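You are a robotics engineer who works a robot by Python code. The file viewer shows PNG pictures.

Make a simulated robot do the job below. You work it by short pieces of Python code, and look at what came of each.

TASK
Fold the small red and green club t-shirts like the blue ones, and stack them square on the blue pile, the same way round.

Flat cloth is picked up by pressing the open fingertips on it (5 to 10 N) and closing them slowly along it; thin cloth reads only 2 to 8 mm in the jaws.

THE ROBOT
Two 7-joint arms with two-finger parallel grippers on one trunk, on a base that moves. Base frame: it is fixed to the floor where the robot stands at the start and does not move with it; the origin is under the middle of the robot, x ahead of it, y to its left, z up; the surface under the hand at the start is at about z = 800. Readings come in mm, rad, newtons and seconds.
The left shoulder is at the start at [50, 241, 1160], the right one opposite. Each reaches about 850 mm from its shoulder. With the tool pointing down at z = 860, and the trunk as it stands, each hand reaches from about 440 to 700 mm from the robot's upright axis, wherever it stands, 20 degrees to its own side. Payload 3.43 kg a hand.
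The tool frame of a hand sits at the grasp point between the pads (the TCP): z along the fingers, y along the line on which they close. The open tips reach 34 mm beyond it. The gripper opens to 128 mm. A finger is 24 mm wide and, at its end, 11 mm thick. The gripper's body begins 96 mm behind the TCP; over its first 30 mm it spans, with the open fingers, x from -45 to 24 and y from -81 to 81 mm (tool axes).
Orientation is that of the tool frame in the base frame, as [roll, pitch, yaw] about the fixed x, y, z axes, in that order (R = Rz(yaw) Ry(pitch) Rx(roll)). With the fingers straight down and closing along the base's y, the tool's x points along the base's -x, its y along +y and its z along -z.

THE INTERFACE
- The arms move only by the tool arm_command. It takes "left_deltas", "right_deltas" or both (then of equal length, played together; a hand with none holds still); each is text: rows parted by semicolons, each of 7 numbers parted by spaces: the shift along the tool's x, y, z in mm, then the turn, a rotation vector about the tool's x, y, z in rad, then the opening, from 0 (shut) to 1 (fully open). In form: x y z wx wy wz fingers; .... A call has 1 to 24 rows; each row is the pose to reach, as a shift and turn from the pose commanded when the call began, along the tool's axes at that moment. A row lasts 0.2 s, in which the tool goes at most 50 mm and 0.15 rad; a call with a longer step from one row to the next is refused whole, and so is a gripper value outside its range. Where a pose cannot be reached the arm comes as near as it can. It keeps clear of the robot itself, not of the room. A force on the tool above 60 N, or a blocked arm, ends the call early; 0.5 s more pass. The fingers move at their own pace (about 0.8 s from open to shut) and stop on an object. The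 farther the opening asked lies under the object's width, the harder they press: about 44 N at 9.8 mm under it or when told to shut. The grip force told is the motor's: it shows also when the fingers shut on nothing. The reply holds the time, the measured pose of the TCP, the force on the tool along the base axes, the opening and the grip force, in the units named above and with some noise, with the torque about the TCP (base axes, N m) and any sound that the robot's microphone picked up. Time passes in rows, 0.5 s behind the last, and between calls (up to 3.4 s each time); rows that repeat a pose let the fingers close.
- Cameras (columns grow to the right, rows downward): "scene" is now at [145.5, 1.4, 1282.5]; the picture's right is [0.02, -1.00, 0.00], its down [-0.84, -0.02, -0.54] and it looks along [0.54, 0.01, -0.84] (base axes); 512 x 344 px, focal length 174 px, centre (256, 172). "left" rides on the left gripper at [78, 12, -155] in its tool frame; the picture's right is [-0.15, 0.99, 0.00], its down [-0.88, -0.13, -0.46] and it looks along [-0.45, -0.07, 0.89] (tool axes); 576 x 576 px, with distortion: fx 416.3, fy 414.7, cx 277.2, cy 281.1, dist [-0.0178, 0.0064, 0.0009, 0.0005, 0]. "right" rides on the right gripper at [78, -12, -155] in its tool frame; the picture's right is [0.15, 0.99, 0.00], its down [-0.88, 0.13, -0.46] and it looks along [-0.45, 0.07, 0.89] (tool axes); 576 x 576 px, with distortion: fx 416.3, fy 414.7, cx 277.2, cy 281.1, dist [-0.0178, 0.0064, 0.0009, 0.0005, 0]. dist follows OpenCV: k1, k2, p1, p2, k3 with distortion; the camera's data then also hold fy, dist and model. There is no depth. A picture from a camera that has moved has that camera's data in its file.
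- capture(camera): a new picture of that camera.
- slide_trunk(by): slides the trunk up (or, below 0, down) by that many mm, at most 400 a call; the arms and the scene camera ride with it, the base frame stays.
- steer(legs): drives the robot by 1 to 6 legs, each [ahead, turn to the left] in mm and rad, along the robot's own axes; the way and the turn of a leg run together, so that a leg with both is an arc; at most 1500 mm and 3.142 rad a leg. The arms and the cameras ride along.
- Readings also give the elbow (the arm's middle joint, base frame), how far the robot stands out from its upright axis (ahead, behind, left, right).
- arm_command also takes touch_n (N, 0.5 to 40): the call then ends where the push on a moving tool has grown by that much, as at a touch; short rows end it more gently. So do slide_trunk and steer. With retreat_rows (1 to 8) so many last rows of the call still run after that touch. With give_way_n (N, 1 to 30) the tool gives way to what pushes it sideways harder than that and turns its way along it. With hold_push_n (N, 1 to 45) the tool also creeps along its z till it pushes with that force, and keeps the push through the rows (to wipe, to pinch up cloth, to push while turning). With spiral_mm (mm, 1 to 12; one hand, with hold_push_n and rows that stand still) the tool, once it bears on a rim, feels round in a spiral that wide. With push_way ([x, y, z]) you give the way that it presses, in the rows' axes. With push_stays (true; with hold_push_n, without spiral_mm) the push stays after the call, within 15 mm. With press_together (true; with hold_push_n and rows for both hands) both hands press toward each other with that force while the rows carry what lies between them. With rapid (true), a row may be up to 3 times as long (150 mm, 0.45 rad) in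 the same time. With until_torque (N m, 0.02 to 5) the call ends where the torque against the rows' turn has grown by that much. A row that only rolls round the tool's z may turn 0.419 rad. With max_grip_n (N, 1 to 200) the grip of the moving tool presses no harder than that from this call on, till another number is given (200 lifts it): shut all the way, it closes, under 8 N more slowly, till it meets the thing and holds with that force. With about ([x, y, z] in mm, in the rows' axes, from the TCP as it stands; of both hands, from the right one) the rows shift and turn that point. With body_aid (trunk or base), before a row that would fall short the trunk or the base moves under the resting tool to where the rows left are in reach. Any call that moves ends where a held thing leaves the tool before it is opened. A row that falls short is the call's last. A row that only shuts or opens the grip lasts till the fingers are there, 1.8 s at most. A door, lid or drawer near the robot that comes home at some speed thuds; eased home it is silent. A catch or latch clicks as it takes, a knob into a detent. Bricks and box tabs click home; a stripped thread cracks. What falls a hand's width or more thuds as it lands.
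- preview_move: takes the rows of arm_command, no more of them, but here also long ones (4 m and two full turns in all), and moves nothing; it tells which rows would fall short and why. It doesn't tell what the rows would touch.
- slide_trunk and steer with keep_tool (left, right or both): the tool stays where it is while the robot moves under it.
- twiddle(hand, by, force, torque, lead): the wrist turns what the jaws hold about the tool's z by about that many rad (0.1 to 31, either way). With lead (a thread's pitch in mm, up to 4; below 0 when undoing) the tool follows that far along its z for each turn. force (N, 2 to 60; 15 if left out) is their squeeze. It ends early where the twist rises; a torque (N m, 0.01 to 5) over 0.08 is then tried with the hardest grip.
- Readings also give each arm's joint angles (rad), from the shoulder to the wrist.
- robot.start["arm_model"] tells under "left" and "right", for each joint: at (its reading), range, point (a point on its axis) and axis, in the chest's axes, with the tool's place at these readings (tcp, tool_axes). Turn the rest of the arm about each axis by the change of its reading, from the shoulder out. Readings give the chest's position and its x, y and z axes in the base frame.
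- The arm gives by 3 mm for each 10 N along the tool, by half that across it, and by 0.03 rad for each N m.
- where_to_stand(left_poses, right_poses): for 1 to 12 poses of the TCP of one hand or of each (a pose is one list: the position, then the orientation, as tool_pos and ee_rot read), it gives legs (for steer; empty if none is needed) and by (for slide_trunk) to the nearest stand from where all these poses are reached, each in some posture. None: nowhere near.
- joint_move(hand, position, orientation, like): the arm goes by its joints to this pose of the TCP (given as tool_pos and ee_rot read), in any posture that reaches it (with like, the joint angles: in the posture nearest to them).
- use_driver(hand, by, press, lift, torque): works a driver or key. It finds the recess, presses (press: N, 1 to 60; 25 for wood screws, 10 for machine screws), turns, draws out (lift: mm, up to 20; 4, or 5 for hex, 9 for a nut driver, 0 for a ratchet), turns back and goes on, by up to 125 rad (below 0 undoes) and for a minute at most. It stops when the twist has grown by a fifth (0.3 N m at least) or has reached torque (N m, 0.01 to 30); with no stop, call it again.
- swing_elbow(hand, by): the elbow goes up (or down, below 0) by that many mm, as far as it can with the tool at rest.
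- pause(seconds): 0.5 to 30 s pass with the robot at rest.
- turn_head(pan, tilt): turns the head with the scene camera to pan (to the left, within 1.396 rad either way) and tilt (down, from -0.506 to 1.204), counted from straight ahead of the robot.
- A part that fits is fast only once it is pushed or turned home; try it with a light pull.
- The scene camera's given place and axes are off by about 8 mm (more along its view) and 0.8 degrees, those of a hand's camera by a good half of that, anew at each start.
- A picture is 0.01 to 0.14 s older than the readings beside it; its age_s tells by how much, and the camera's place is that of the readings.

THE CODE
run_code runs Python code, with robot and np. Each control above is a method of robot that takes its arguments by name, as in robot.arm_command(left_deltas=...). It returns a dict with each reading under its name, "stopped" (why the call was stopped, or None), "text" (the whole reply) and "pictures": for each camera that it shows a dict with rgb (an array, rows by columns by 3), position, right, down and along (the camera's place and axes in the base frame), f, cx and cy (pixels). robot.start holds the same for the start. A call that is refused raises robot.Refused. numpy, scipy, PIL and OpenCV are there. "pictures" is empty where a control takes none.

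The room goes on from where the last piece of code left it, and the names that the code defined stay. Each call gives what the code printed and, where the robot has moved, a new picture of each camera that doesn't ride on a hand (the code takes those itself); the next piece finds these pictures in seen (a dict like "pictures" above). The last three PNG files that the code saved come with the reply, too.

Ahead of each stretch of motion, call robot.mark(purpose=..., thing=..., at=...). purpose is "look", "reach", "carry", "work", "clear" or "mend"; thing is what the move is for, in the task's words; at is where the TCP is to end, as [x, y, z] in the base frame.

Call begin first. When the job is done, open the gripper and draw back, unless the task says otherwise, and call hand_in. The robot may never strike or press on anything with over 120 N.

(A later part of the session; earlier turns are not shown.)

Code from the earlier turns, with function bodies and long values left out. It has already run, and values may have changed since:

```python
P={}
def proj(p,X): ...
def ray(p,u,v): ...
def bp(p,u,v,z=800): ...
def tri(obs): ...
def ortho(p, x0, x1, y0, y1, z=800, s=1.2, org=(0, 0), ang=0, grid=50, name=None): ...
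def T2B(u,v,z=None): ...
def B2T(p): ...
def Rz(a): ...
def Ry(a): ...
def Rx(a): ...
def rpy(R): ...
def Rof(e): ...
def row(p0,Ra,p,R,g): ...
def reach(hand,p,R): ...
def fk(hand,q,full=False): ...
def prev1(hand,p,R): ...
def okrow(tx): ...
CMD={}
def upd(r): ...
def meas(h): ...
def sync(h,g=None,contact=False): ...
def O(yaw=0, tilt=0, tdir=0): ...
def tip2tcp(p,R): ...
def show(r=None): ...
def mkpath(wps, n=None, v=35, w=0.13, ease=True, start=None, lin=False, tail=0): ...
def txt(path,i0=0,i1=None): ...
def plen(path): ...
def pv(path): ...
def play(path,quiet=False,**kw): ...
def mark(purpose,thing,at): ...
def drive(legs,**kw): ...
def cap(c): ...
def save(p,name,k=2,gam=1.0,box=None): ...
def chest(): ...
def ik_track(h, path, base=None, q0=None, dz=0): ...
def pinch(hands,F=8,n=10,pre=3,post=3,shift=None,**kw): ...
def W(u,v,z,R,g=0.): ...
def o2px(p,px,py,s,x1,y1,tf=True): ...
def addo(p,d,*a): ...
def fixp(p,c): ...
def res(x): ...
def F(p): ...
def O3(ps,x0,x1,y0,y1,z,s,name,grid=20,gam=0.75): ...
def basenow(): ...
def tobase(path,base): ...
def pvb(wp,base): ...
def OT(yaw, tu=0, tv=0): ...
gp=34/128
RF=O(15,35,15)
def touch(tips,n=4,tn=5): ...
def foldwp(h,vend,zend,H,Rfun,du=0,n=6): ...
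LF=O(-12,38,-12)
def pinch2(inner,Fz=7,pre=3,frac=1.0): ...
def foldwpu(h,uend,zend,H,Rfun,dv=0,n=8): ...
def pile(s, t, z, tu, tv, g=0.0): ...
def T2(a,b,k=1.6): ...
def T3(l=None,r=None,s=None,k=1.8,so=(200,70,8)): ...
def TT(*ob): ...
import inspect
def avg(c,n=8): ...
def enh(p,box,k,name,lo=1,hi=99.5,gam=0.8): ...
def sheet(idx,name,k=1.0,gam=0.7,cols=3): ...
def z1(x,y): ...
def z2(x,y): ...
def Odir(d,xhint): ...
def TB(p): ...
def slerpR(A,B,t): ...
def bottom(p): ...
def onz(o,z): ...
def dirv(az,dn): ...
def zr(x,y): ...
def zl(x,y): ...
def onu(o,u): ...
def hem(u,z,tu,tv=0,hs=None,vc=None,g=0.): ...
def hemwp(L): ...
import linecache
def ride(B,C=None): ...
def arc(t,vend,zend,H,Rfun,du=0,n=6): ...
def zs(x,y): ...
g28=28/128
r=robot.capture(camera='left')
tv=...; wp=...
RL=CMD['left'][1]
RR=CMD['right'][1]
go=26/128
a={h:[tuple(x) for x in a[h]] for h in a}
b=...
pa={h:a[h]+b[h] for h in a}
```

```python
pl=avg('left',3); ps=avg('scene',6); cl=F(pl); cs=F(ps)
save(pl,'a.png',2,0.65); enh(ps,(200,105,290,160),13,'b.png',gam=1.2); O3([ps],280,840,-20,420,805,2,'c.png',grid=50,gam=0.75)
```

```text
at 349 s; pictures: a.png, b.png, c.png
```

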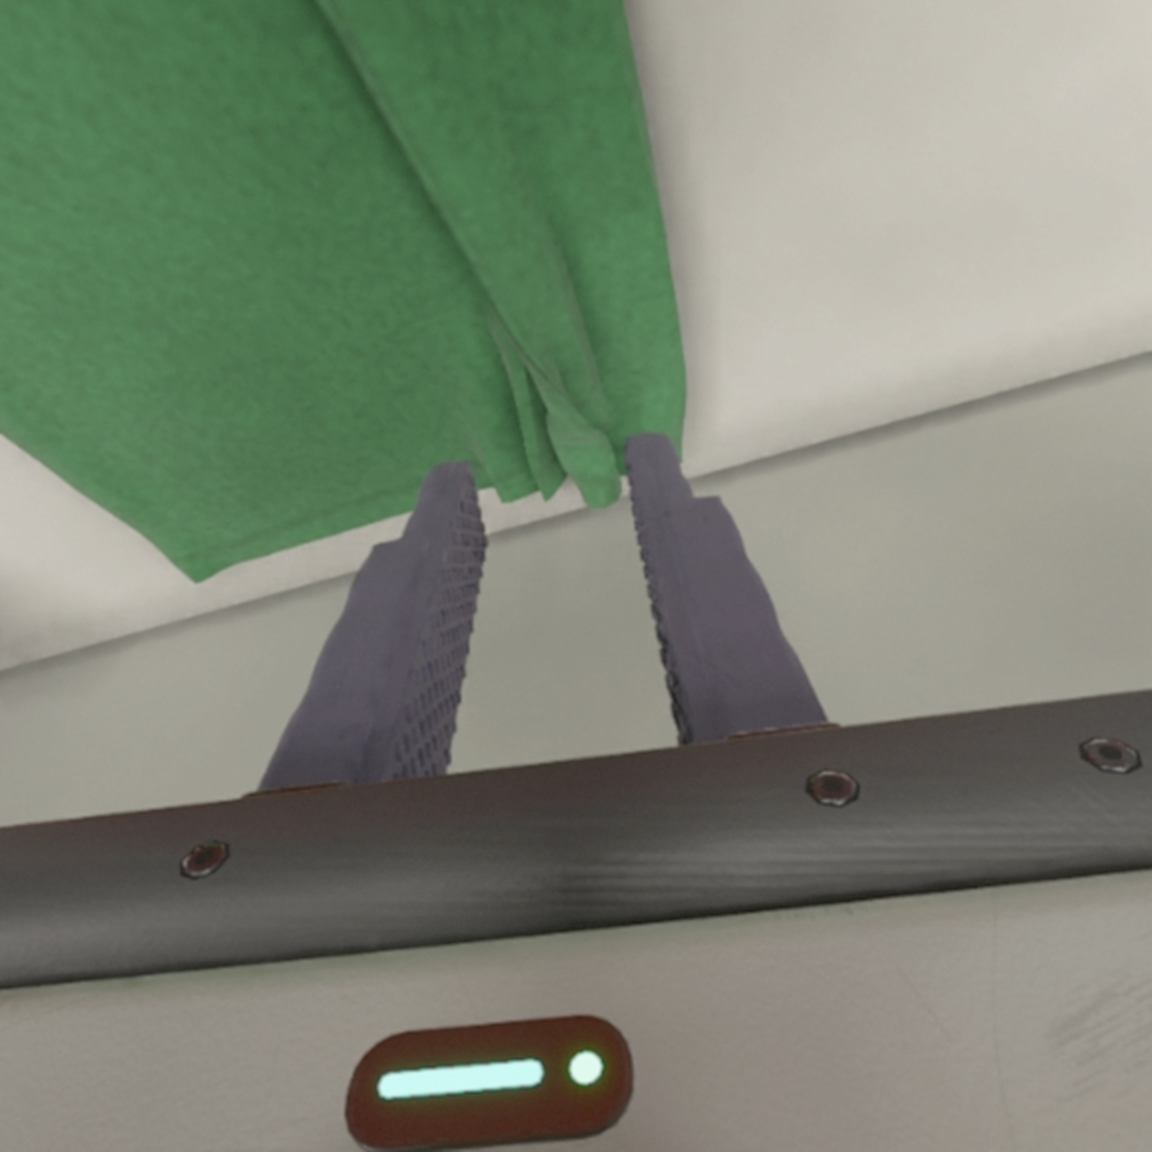

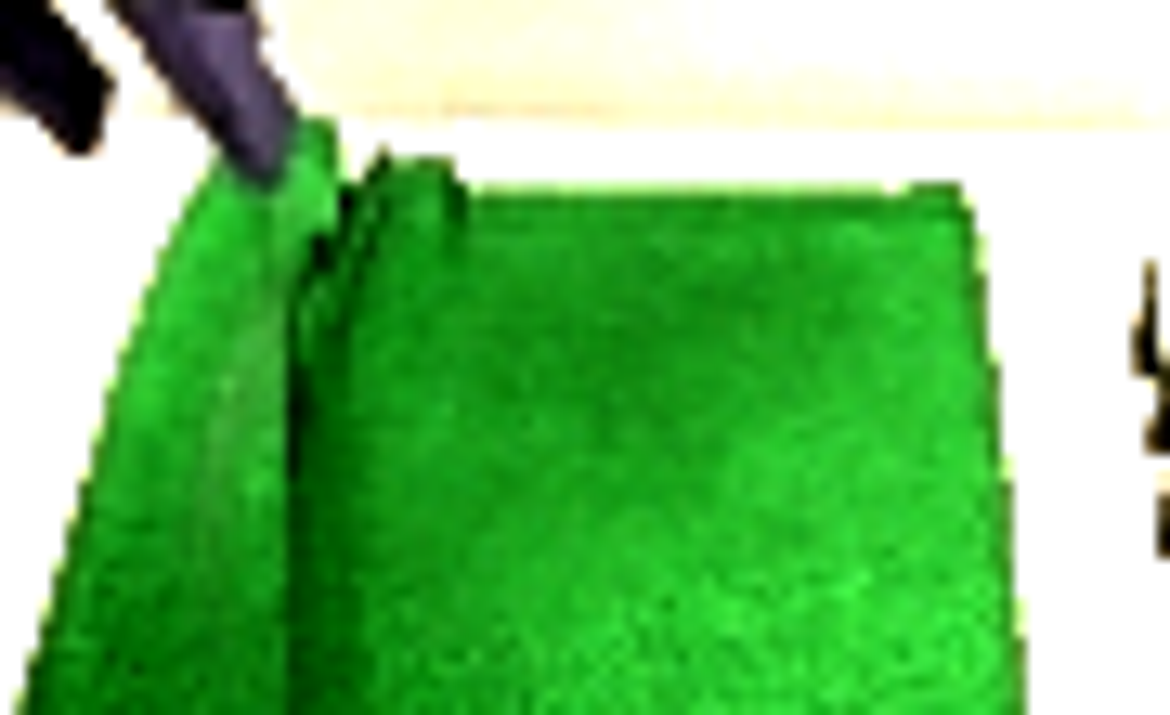

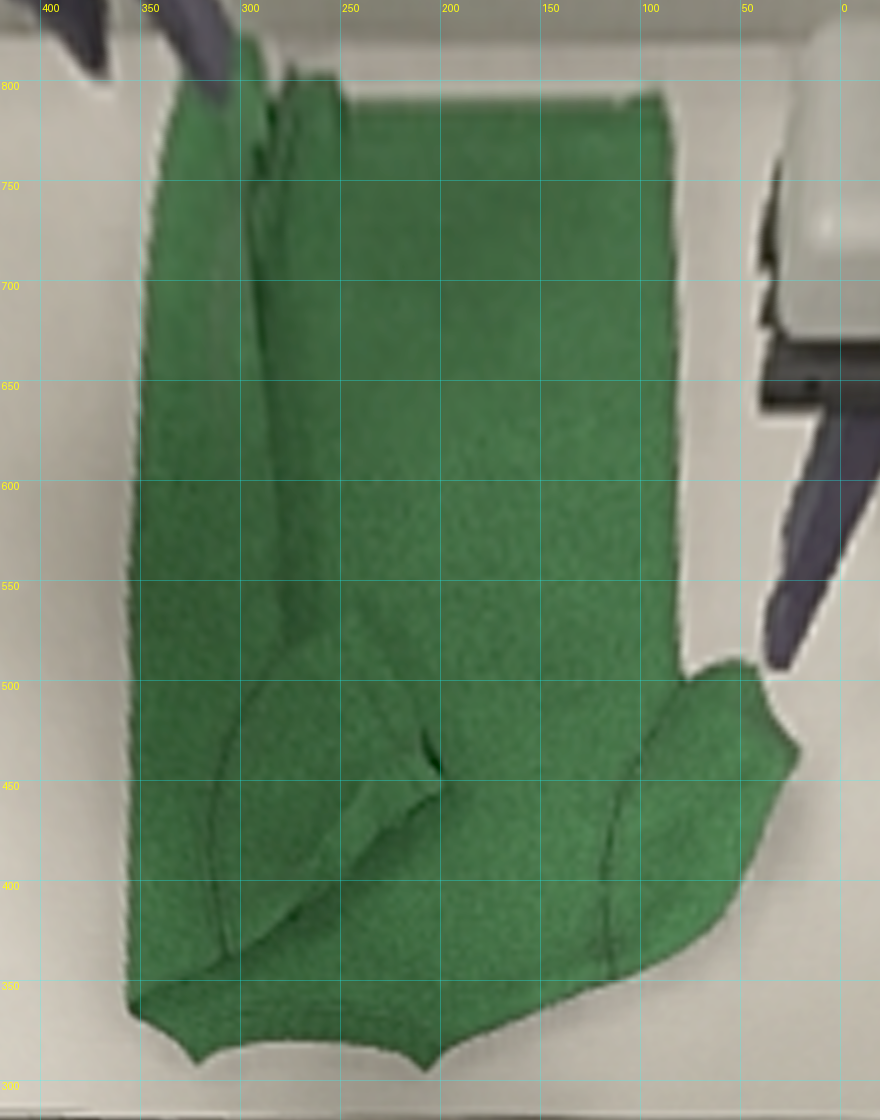

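```python
RS=Rx(1.0)@O(0,26); g0=80/128
mark('mend','green club t-shirt: spread the hem end',tip2tcp([775,272,812],RS))
pa=mkpath({'left':[W(755,274,860,RS,g0),W(774,272,828,RS,g0),W(775,272,813,RS,g0)]},v=22)
if pv(pa):
    play(pa,quiet=True); cap('left'); save(P['left'],'a.png',1.6,0.7)
    p,R,g=CMD['left']; gl=[80]*4+[88,96,104,112,112,112]; sh=[80]+gl[:-1]
    pa={'left':[(p+np.array([0.02*i,(b-80)/2,0]),R,a/128) for i,(a,b) in enumerate(zip(gl,sh))]}
    r=play(pa,hold_push_n=5,push_way=[float(a) for a in R.T@np.array([0,0,-1.])])
    for c in('scene','left'): cap(c)
    save(P['left'],'b.png',1.6,0.7); O3([P['left']],660,840,180,400,806,4.5,'c.png',grid=20,gam=0.7)
```

```text
9 rows: every row is in reach
left tcp [760.3 287.4 839.3] tip [775.3 287.8 808.8] F [-1.2, 1.2, 6.3] gap 111.6 grip 0.0 q [ 1.55  0.19 -1.98  0.96  1.43 -0.91  0.88] elb [ 428.  454. 1148.]
right tcp [452.9  35.8 948. ] tip [452.8  35.6 914. ] F [-1.1, 0.5, 0.4] gap 37.8 grip 0.1 q [ 2.07  0.61 -2.05  2.08 -1.29  1.23 -1.8 ] elb [ 370. -236. 1279.]
t 358.4 base(T) [ 74.8 165.4] 1.1 chest z 1162.0
>> left joints allow a turn about the tool's z of: [3.84, -2.094]
at 359 s; pictures: scene, a.png, b.png, c.png
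```

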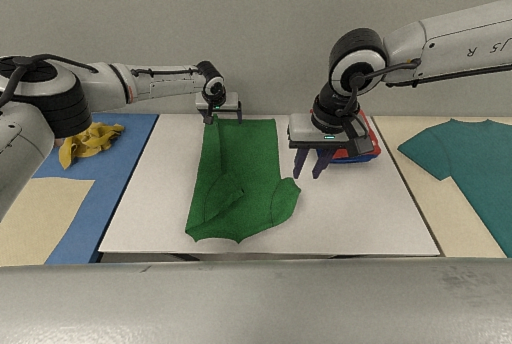

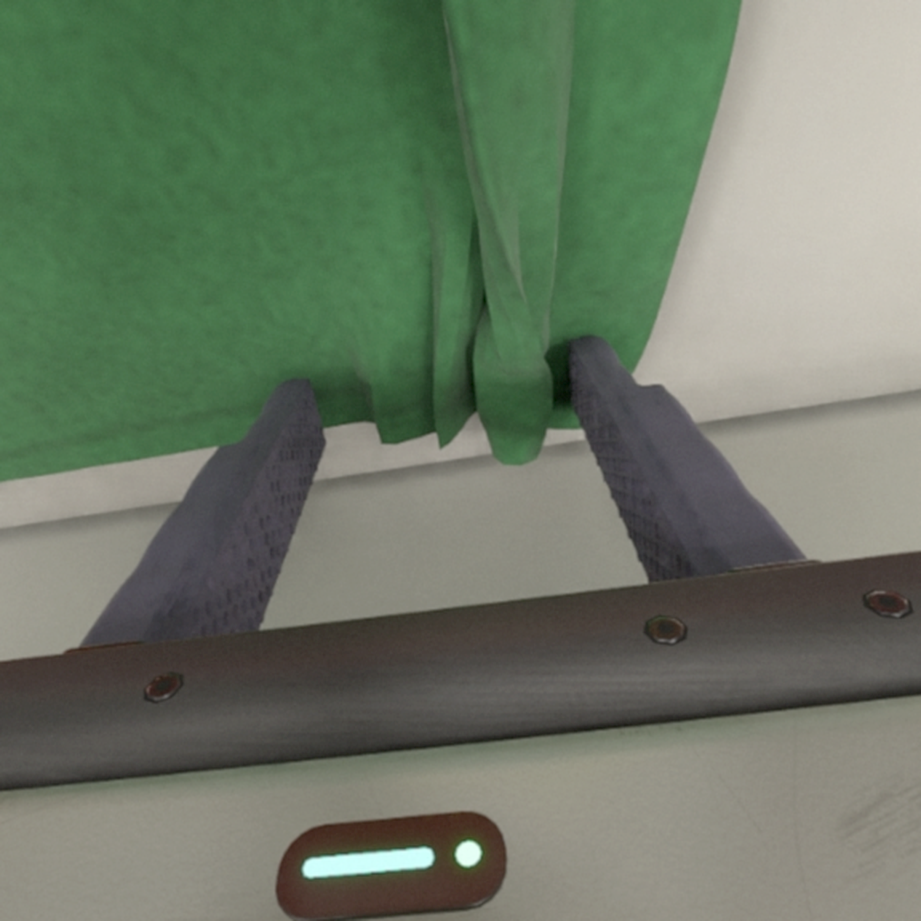

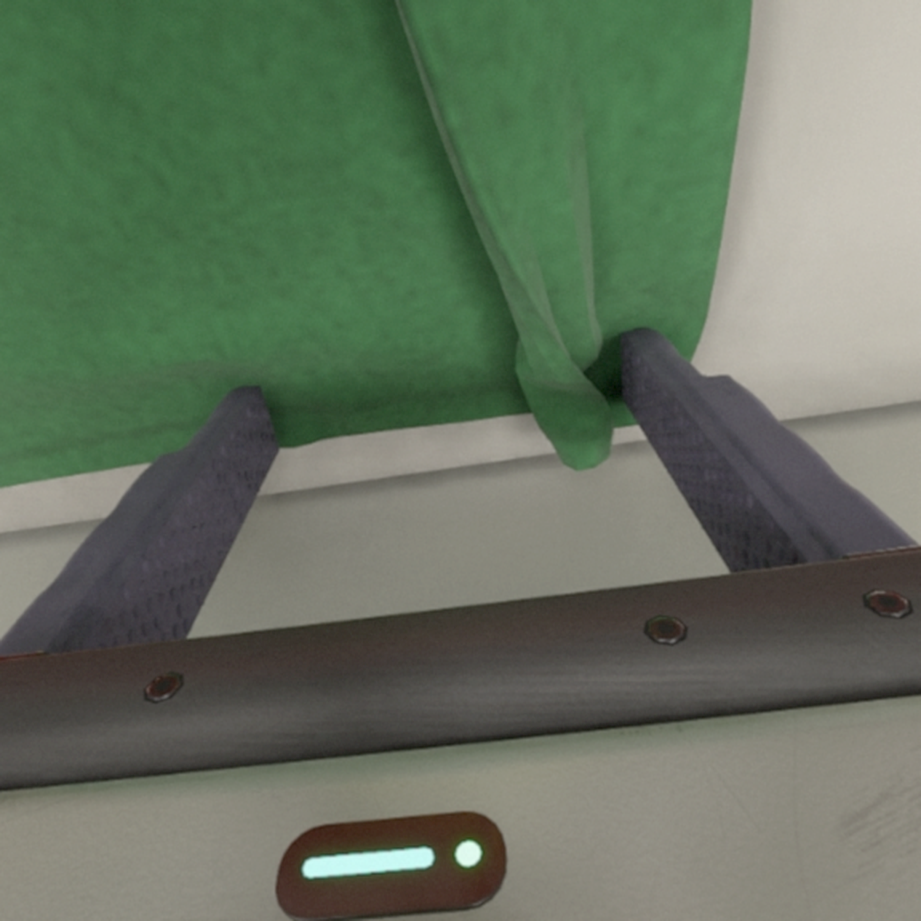

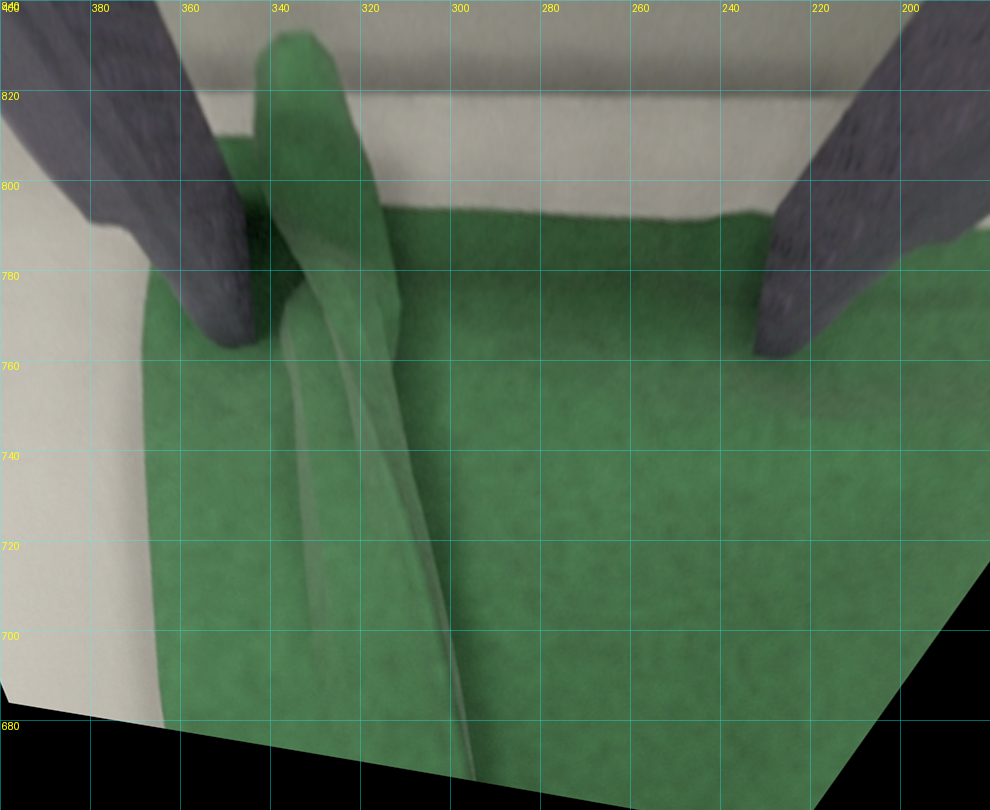

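```python
RW=Rx(-5)@O(0,27); g=CMD['left'][2]
mark('mend','green club t-shirt: flatten the hem corner',tip2tcp([786,352,812],RW))
pa=mkpath({'left':[W(772,290,835,RS,g),W(776,322,852,RW,50/128),W(783,353,845,RW,0),W(786,354,828,RW,0),W(786,354,814,RW,0)]},n=11)
if pv(pa):
    play(pa,quiet=True); cap('left'); save(P['left'],'a.png',1.6,0.7)
    p,R,g=CMD['left']; gl=[0]*4+[14,24,34,44,54,64,70,70,70]; sh=[0]+gl[:-1]; y=R[:,1]*np.sign(R[1,1]); y=np.array([y[0],y[1],0])
    pa={'left':[(p+np.array([0.02*i,0,0])-y*b/2+np.array([0,0,b/2*np.sin(np.radians(5))]),R,a/128) for i,(a,b) in enumerate(zip(gl,sh))]}
    r=play(pa,hold_push_n=6,push_way=[float(a) for a in R.T@np.array([0,0,-1.])])
    for c in('scene','left'): cap(c)
    save(P['left'],'b.png',1.6,0.7); O3([P['left']],660,840,180,400,806,4.5,'c.png',grid=20,gam=0.7)
```

```text
11 rows: every row is in reach
left tcp [770.  324.6 838.9] tip [785.4 322.4 808.7] F [-2.0, 7.7, 6.2] gap 70.4 grip 1.9 q [ 1.52  0.31 -1.92  0.97  1.45 -0.84  0.8 ] elb [ 420.  489. 1141.]
right tcp [452.8  36.  948. ] tip [452.7  35.9 914. ] F [0.2, 0.1, -0.3] gap 37.8 grip 0.1 q [ 2.07  0.61 -2.05  2.08 -1.29  1.23 -1.8 ] elb [ 370. -236. 1279.]
t 364.4 base(T) [ 74.8 165.4] 1.1 chest z 1162.0
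>> left joints allow a turn about the tool's z of: [3.665, -2.269]
at 365 s; pictures: scene, a.png, b.png, c.png
```

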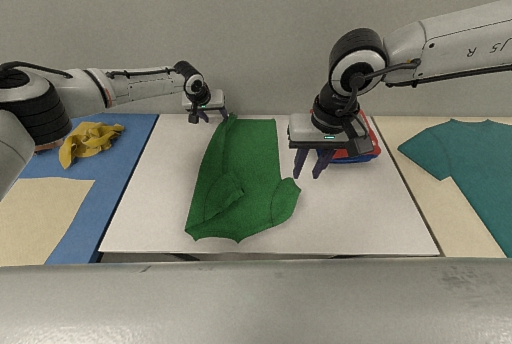

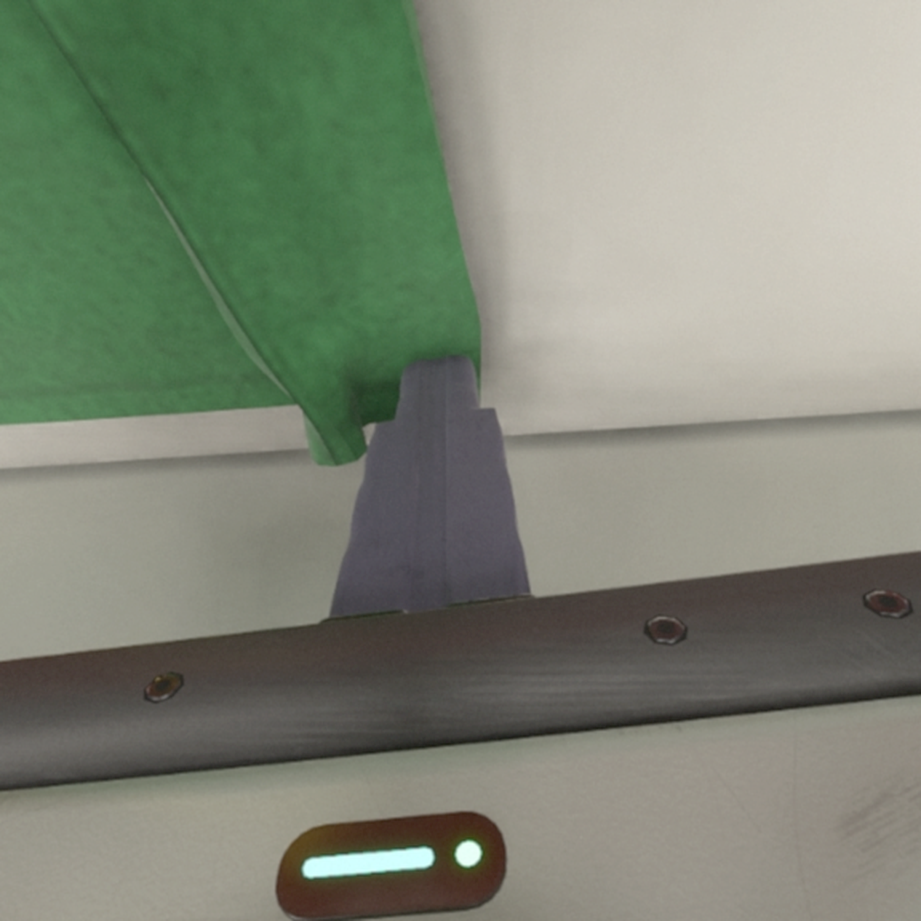

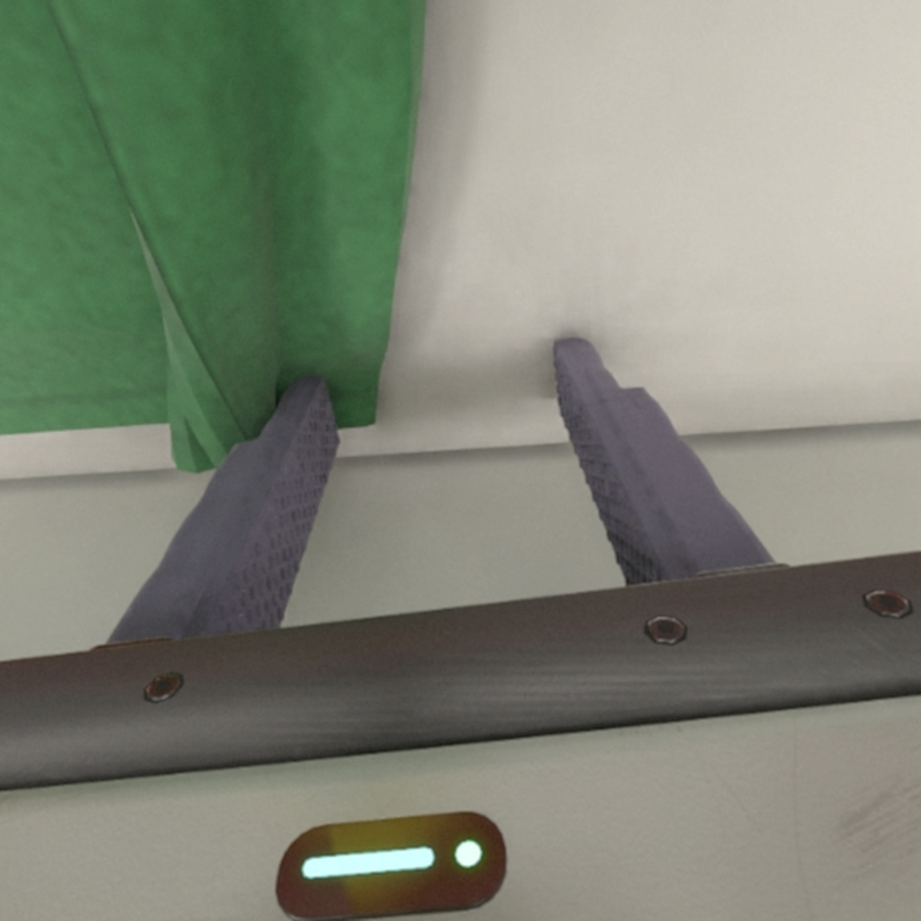

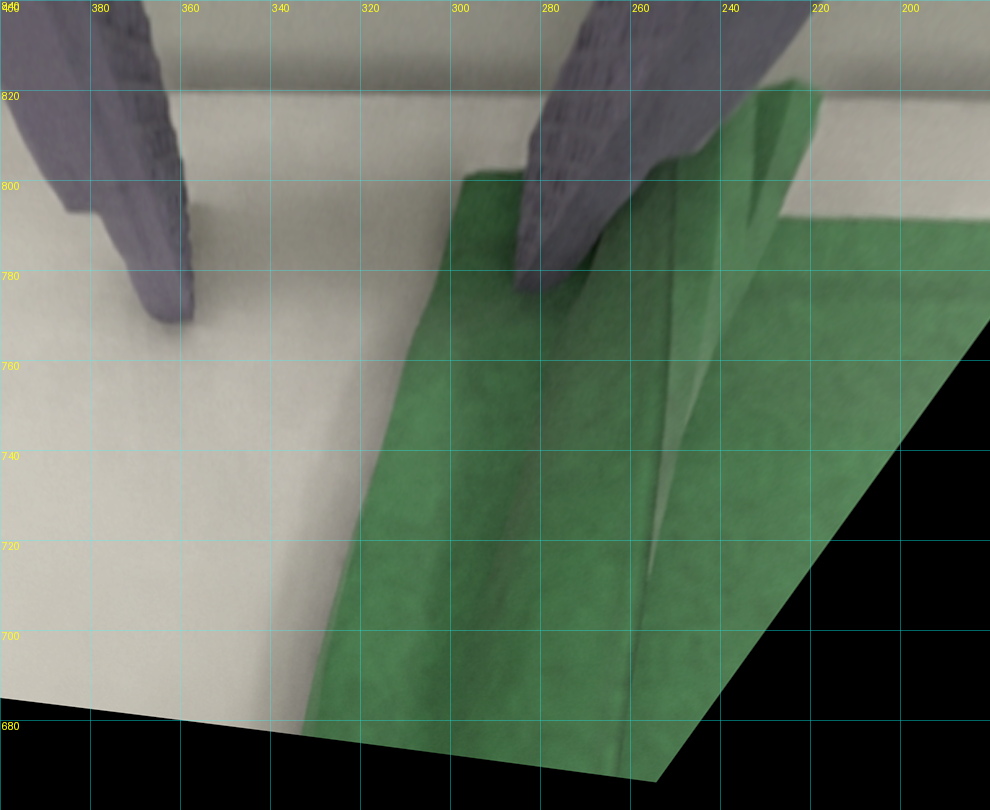

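```python
p,R,g=CMD['left']; t=p+34*R[:,2]; y=R[:,1]*np.sign(R[1,1]); f0=t-y*41; print(f0)
RV=Rx(3)@O(0,27); y2=RV[:,1]*np.sign(RV[1,1])
def at(f,R_,gap=70): 
    yy=R_[:,1]*np.sign(R_[1,1]); return W(*(f+yy*(gap/2+6)),R_,gap/128)
rows=[at(f0+[0,0,-0.5],slerpR(R,RV,k)) for k in (.33,.66,1)]+[at(f0+[0.02*i,0,-0.5],RV) for i in range(2)]
rows+=[at(f0+[-2*s/60,s,-0.5],RV) for s in (4,12,22,32,42,51,57,60)]
mark('mend','green club t-shirt: slide the fold back',rows[-1][0])
r=play({'left':[tuple(a) for a in rows]},hold_push_n=5,push_way=[float(a) for a in R.T@np.array([0,0,-1.])])
for c in('scene','left'): cap(c)
save(P['left'],'b.png',1.6,0.7); O3([P['left']],660,840,200,420,806,4.5,'c.png',grid=20,gam=0.7); O3([P['scene']],280,840,-20,420,805,2,'a.png',grid=50,gam=0.75)
```

```text
[786.94291256 280.42921283 809.86648864]
left tcp [768.1 378.5 841.4] tip [783.5 379.7 811.1] F [-3.7, 3.1, 4.4] gap 70.2 grip 0.1 q [ 1.54  0.39 -1.94  1.02  1.39 -0.89  0.75] elb [ 413.  511. 1146.]
right tcp [453.   35.7 947.9] tip [452.9  35.6 913.9] F [0.2, -0.5, -0.8] gap 37.8 grip 0.1 q [ 2.07  0.61 -2.05  2.08 -1.29  1.23 -1.8 ] elb [ 370. -236. 1279.]
t 367.5 base(T) [ 74.8 165.4] 1.1 chest z 1162.0
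>> left joints allow a turn about the tool's z of: [3.665, -2.269]
at 368 s; pictures: scene, b.png, c.png, a.png
```

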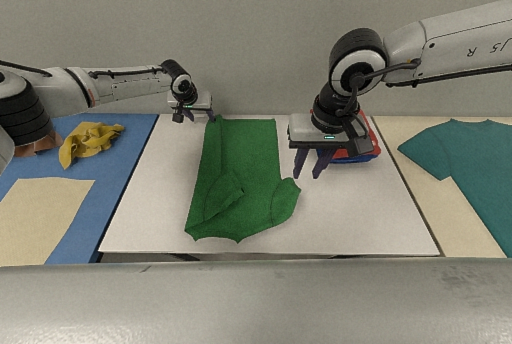

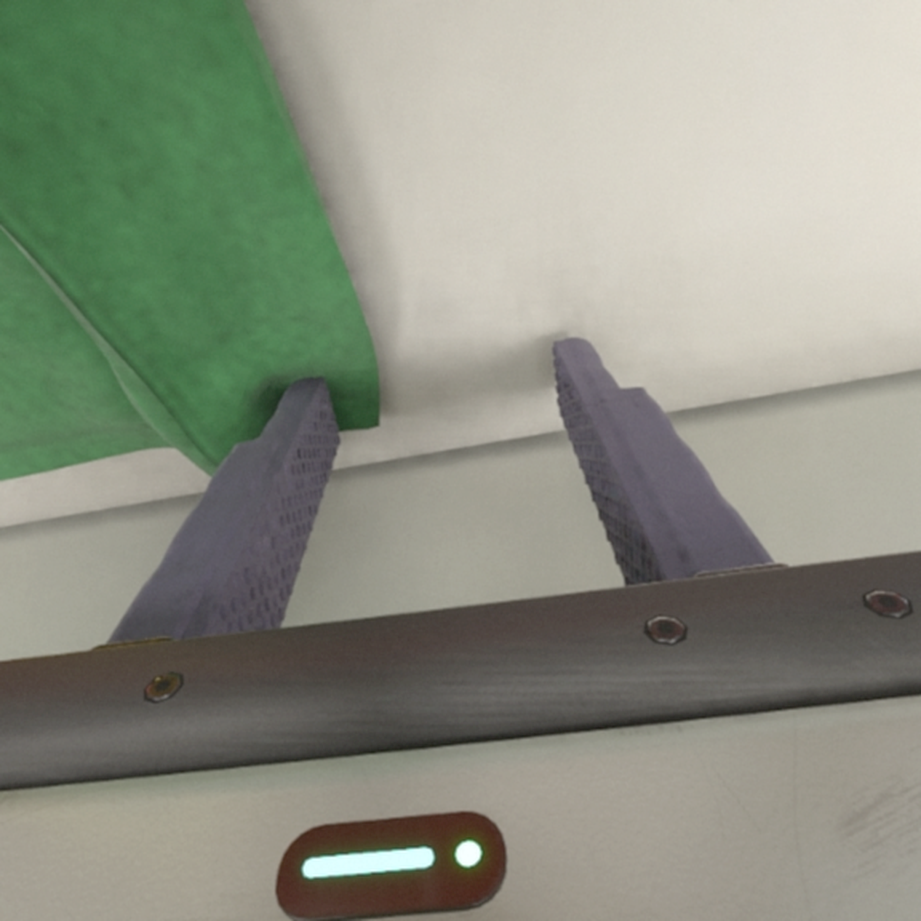

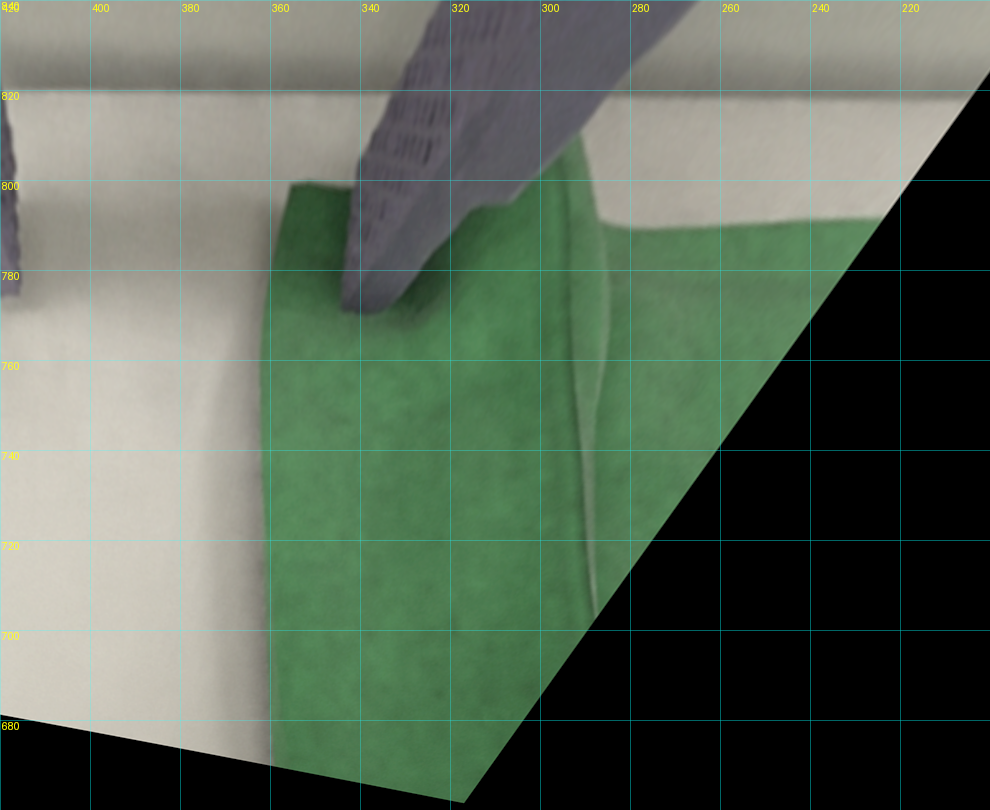

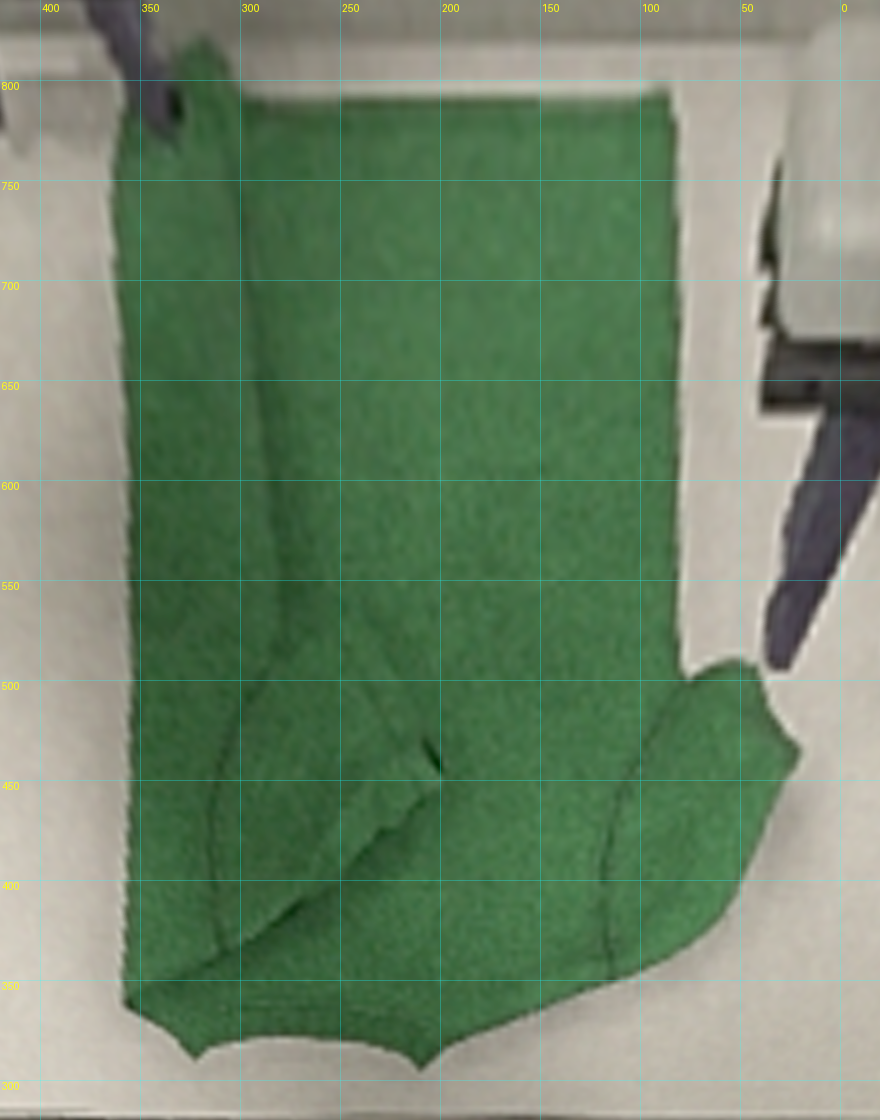

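```python
g=CMD['left'][2]
mark('reach','green club t-shirt, right sleeve and hem corner',tip2tcp([775,108,808],LF))
pa=mkpath({'left':[W(781,381,850,RV,g),W(760,330,880,O(-5,30,-5),50/128)],'right':[W(440,52,885,O(0),gp),W(430,64,850,O(0),g28)]},n=6)
play(pa,quiet=True); pq=cap('left')
pa=mkpath({'left':[W(758,200,875,O(-10,35,-10),gp),W(768,112,842,LF,g28)],'right':[W(427,65,835,O(0),g28),W(426,66,826,O(0),g28)]},v=36)
if pv(pa):
    play(pa)
    for c in('scene','left','right'): cap(c)
    save(pq,'a.png',2,0.7); O3([P['left']],700,840,50,190,802,6,'b.png',grid=20,gam=0.7); O3([P['right']],340,520,-20,160,804,4.5,'c.png',grid=20,gam=0.6)
```

```text
9 rows: every row is in reach
left tcp [746.7 115.9 868.5] tip [767.1 111.6 841.7] F [-1.8, 3.8, 2.7] gap 27.2 grip 0.1 q [ 1.53 -0.06 -1.93  0.96  1.14 -0.85  1.09] elb [ 430.  374. 1143.]
right tcp [425.6  65.6 860.3] tip [425.4  65.6 826.3] F [-1.0, -0.8, -0.1] gap 27.8 grip 0.0 q [ 1.9   0.47 -2.15  2.11 -1.52  1.06 -1.58] elb [ 407. -196. 1243.]
t 371.9 base(T) [ 74.8 165.4] 1.1 chest z 1162.0
>> left joints allow a turn about the tool's z of: [4.014, -2.443]
>> right joints allow a turn about the tool's z of: [4.712, -1.396]
at 372 s; pictures: scene, a.png, b.png, c.png
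```

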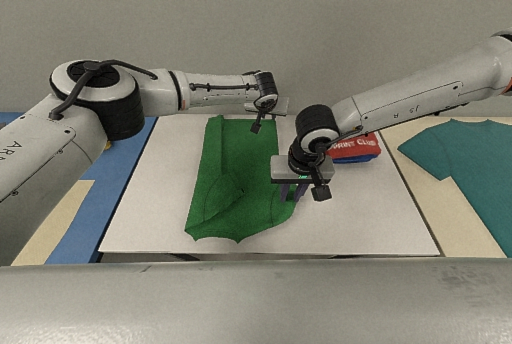

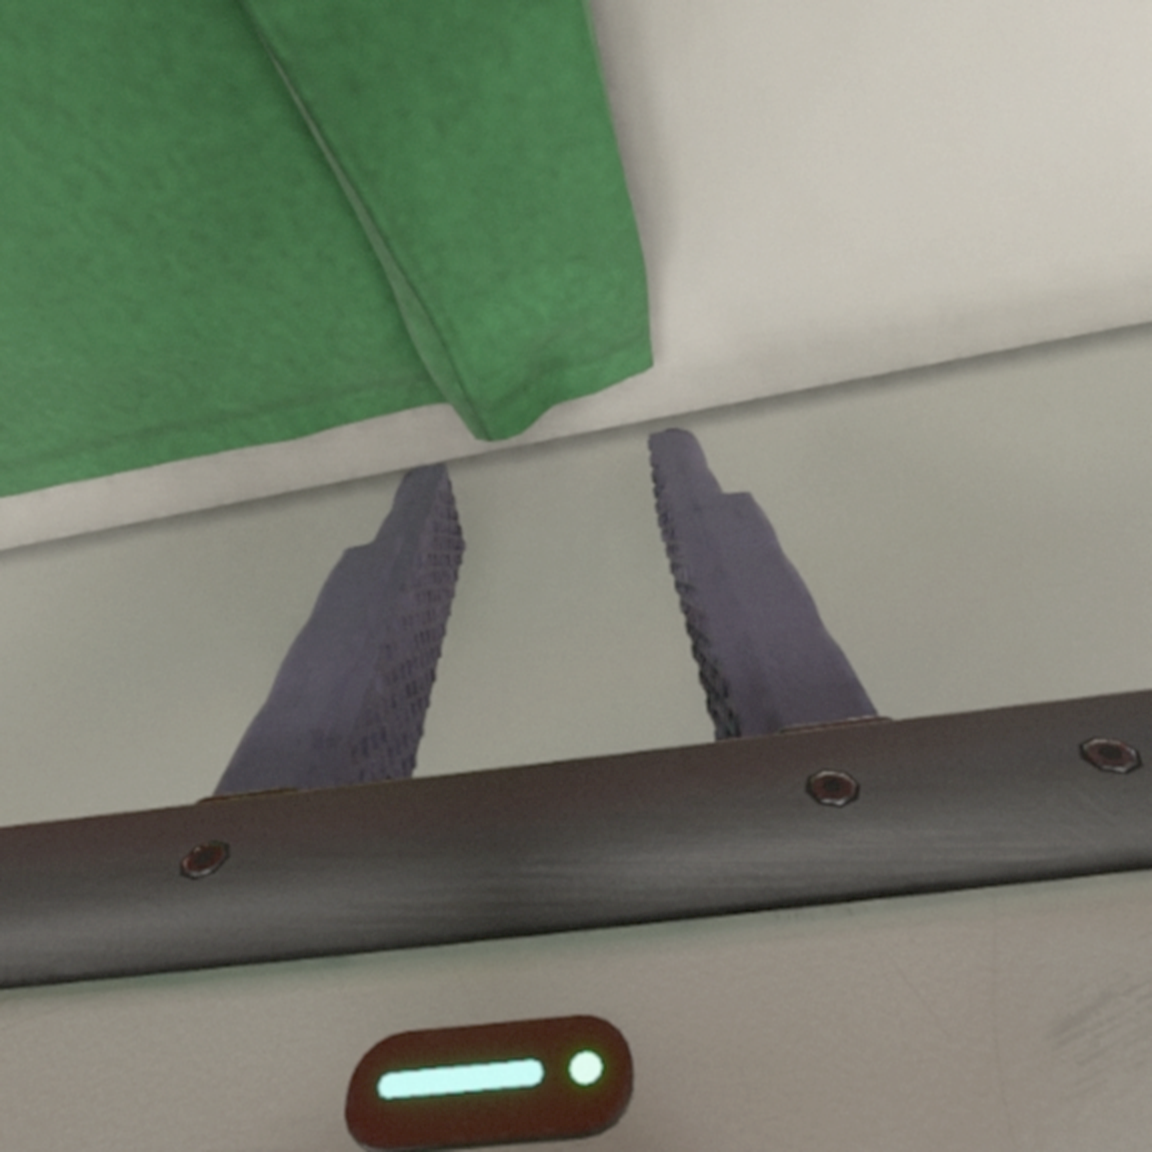

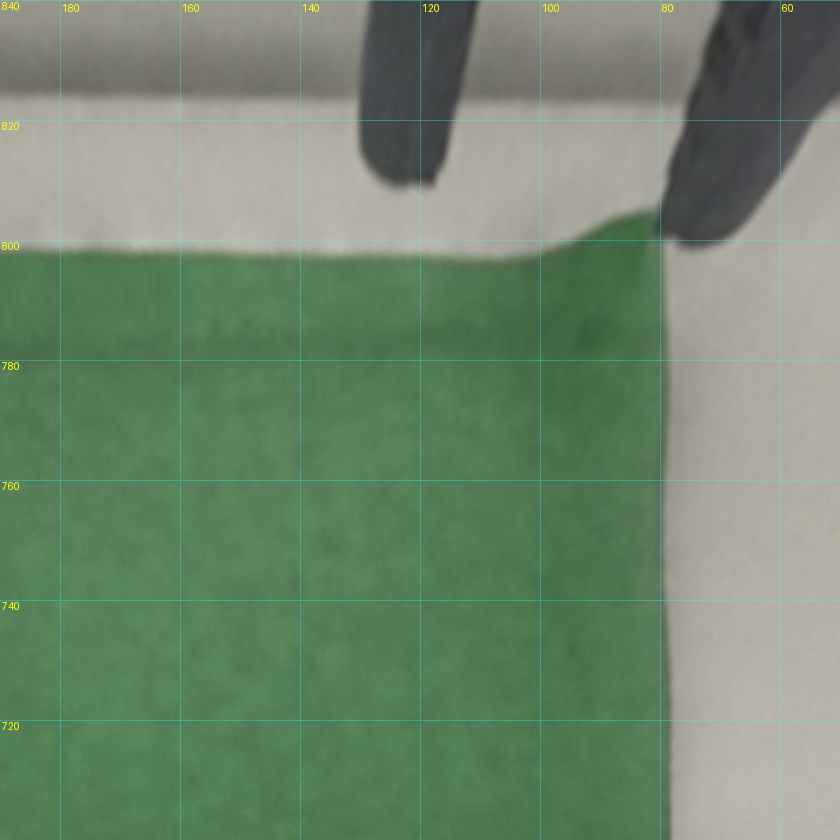

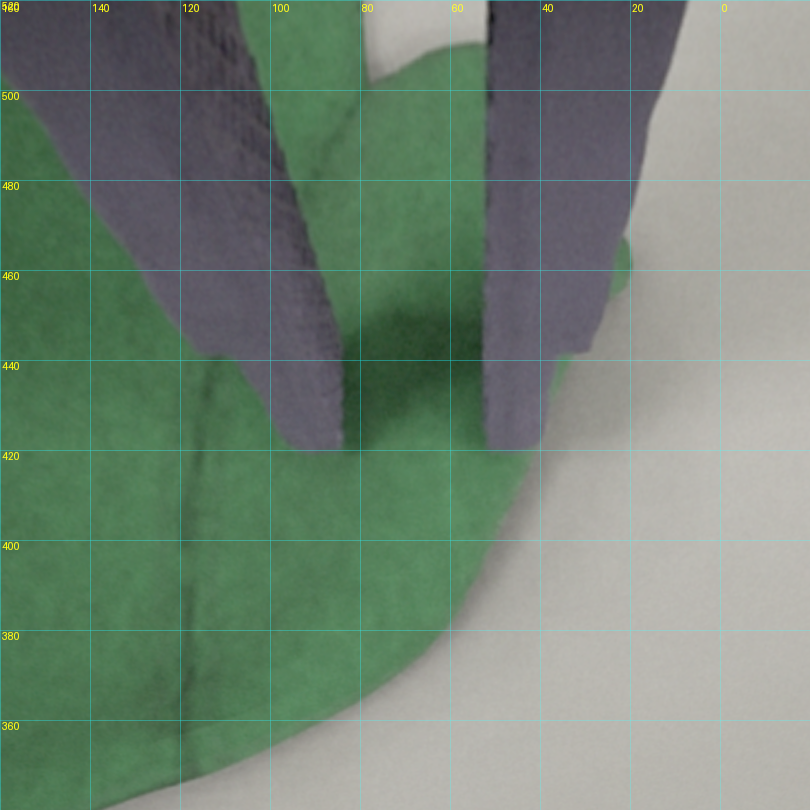

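```python
g26=26/128
pa=mkpath({'left':[W(774,100,822,LF,g26),W(775,99,812,LF,g26)],'right':[W(428,69,815,O(0),g28),W(428,69,808,O(0),g28)]},n=4,ease=False)
if pv(pa):
    play(pa,quiet=True)
    r=pinch2({'left':(0,1),'right':(0,1)},pre=5)
    t=CMD['right'][0]+34*CMD['right'][1][:,2]; print(t)
    mark('work','green club t-shirt: free the right sleeve tip',tip2tcp([t[0],t[1]+16,862],OT(0,0,-25)))
    pl_=CMD['left']
    pa=mkpath({'right':[W(t[0],t[1]+4,830,OT(0,0,-8)),W(t[0],t[1]+18,864,OT(0,0,-28))],'left':[(pl_[0]+[0,0,2],pl_[1],0),(pl_[0]+[0,0,2.5],pl_[1],0)]},n=7)
    if pv(pa): play(pa)
    for c in('scene','left','right'): cap(c)
    save(P['left'],'a.png',1.6,0.7); save(P['right'],'b.png',1.6,0.65); save(P['scene'],'c.png',7,0.75,box=(180,110,330,250))
```

```text
4 rows: every row is in reach
left tcp [757.  112.9 836.5] tip [777.6 108.4 809.8] F [-1.1, 2.3, 8.0] gap 1.8 grip 44.3 q [ 1.44 -0.12 -1.92  0.81  1.12 -0.79  1.02] elb [ 425.  356. 1116.]
right tcp [425.   80.8 837.2] tip [425.1  80.9 803.2] F [-0.5, -2.1, 6.0] gap 3.4 grip 44.0 q [ 1.83  0.4  -2.16  2.08 -1.59  1.03 -1.52] elb [ 417. -178. 1227.]
t 381.3 base(T) [ 74.8 165.4] 1.1 chest z 1162.1
>> left joints allow a turn about the tool's z of: [4.014, -2.094]
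>> right joints allow a turn about the tool's z of: [4.538, -1.396]
[425.12033159  81.19936462 801.40000781]
7 rows: every row is in reach
left tcp [757.5 114.1 837.1] tip [778.  109.7 810.3] F [-1.0, 3.4, 4.2] gap 1.8 grip 44.2 q [ 1.44 -0.12 -1.92  0.82  1.12 -0.8   1.02] elb [ 425.  357. 1117.]
right tcp [425.  114.7 893.5] tip [425.   98.8 863.4] F [0.3, -0.6, -1.4] gap 3.2 grip 44.3 q [ 1.9  -0.06 -2.07  1.73 -1.25  1.51 -1.51] elb [ 425.  -35. 1253.]
t 383.1 base(T) [ 74.8 165.4] 1.1 chest z 1162.0
>> left joints allow a turn about the tool's z of: [4.014, -2.094]
>> right joints allow a turn about the tool's z of: [2.443, -1.396]
at 383 s; pictures: scene, a.png, b.png, c.png
```

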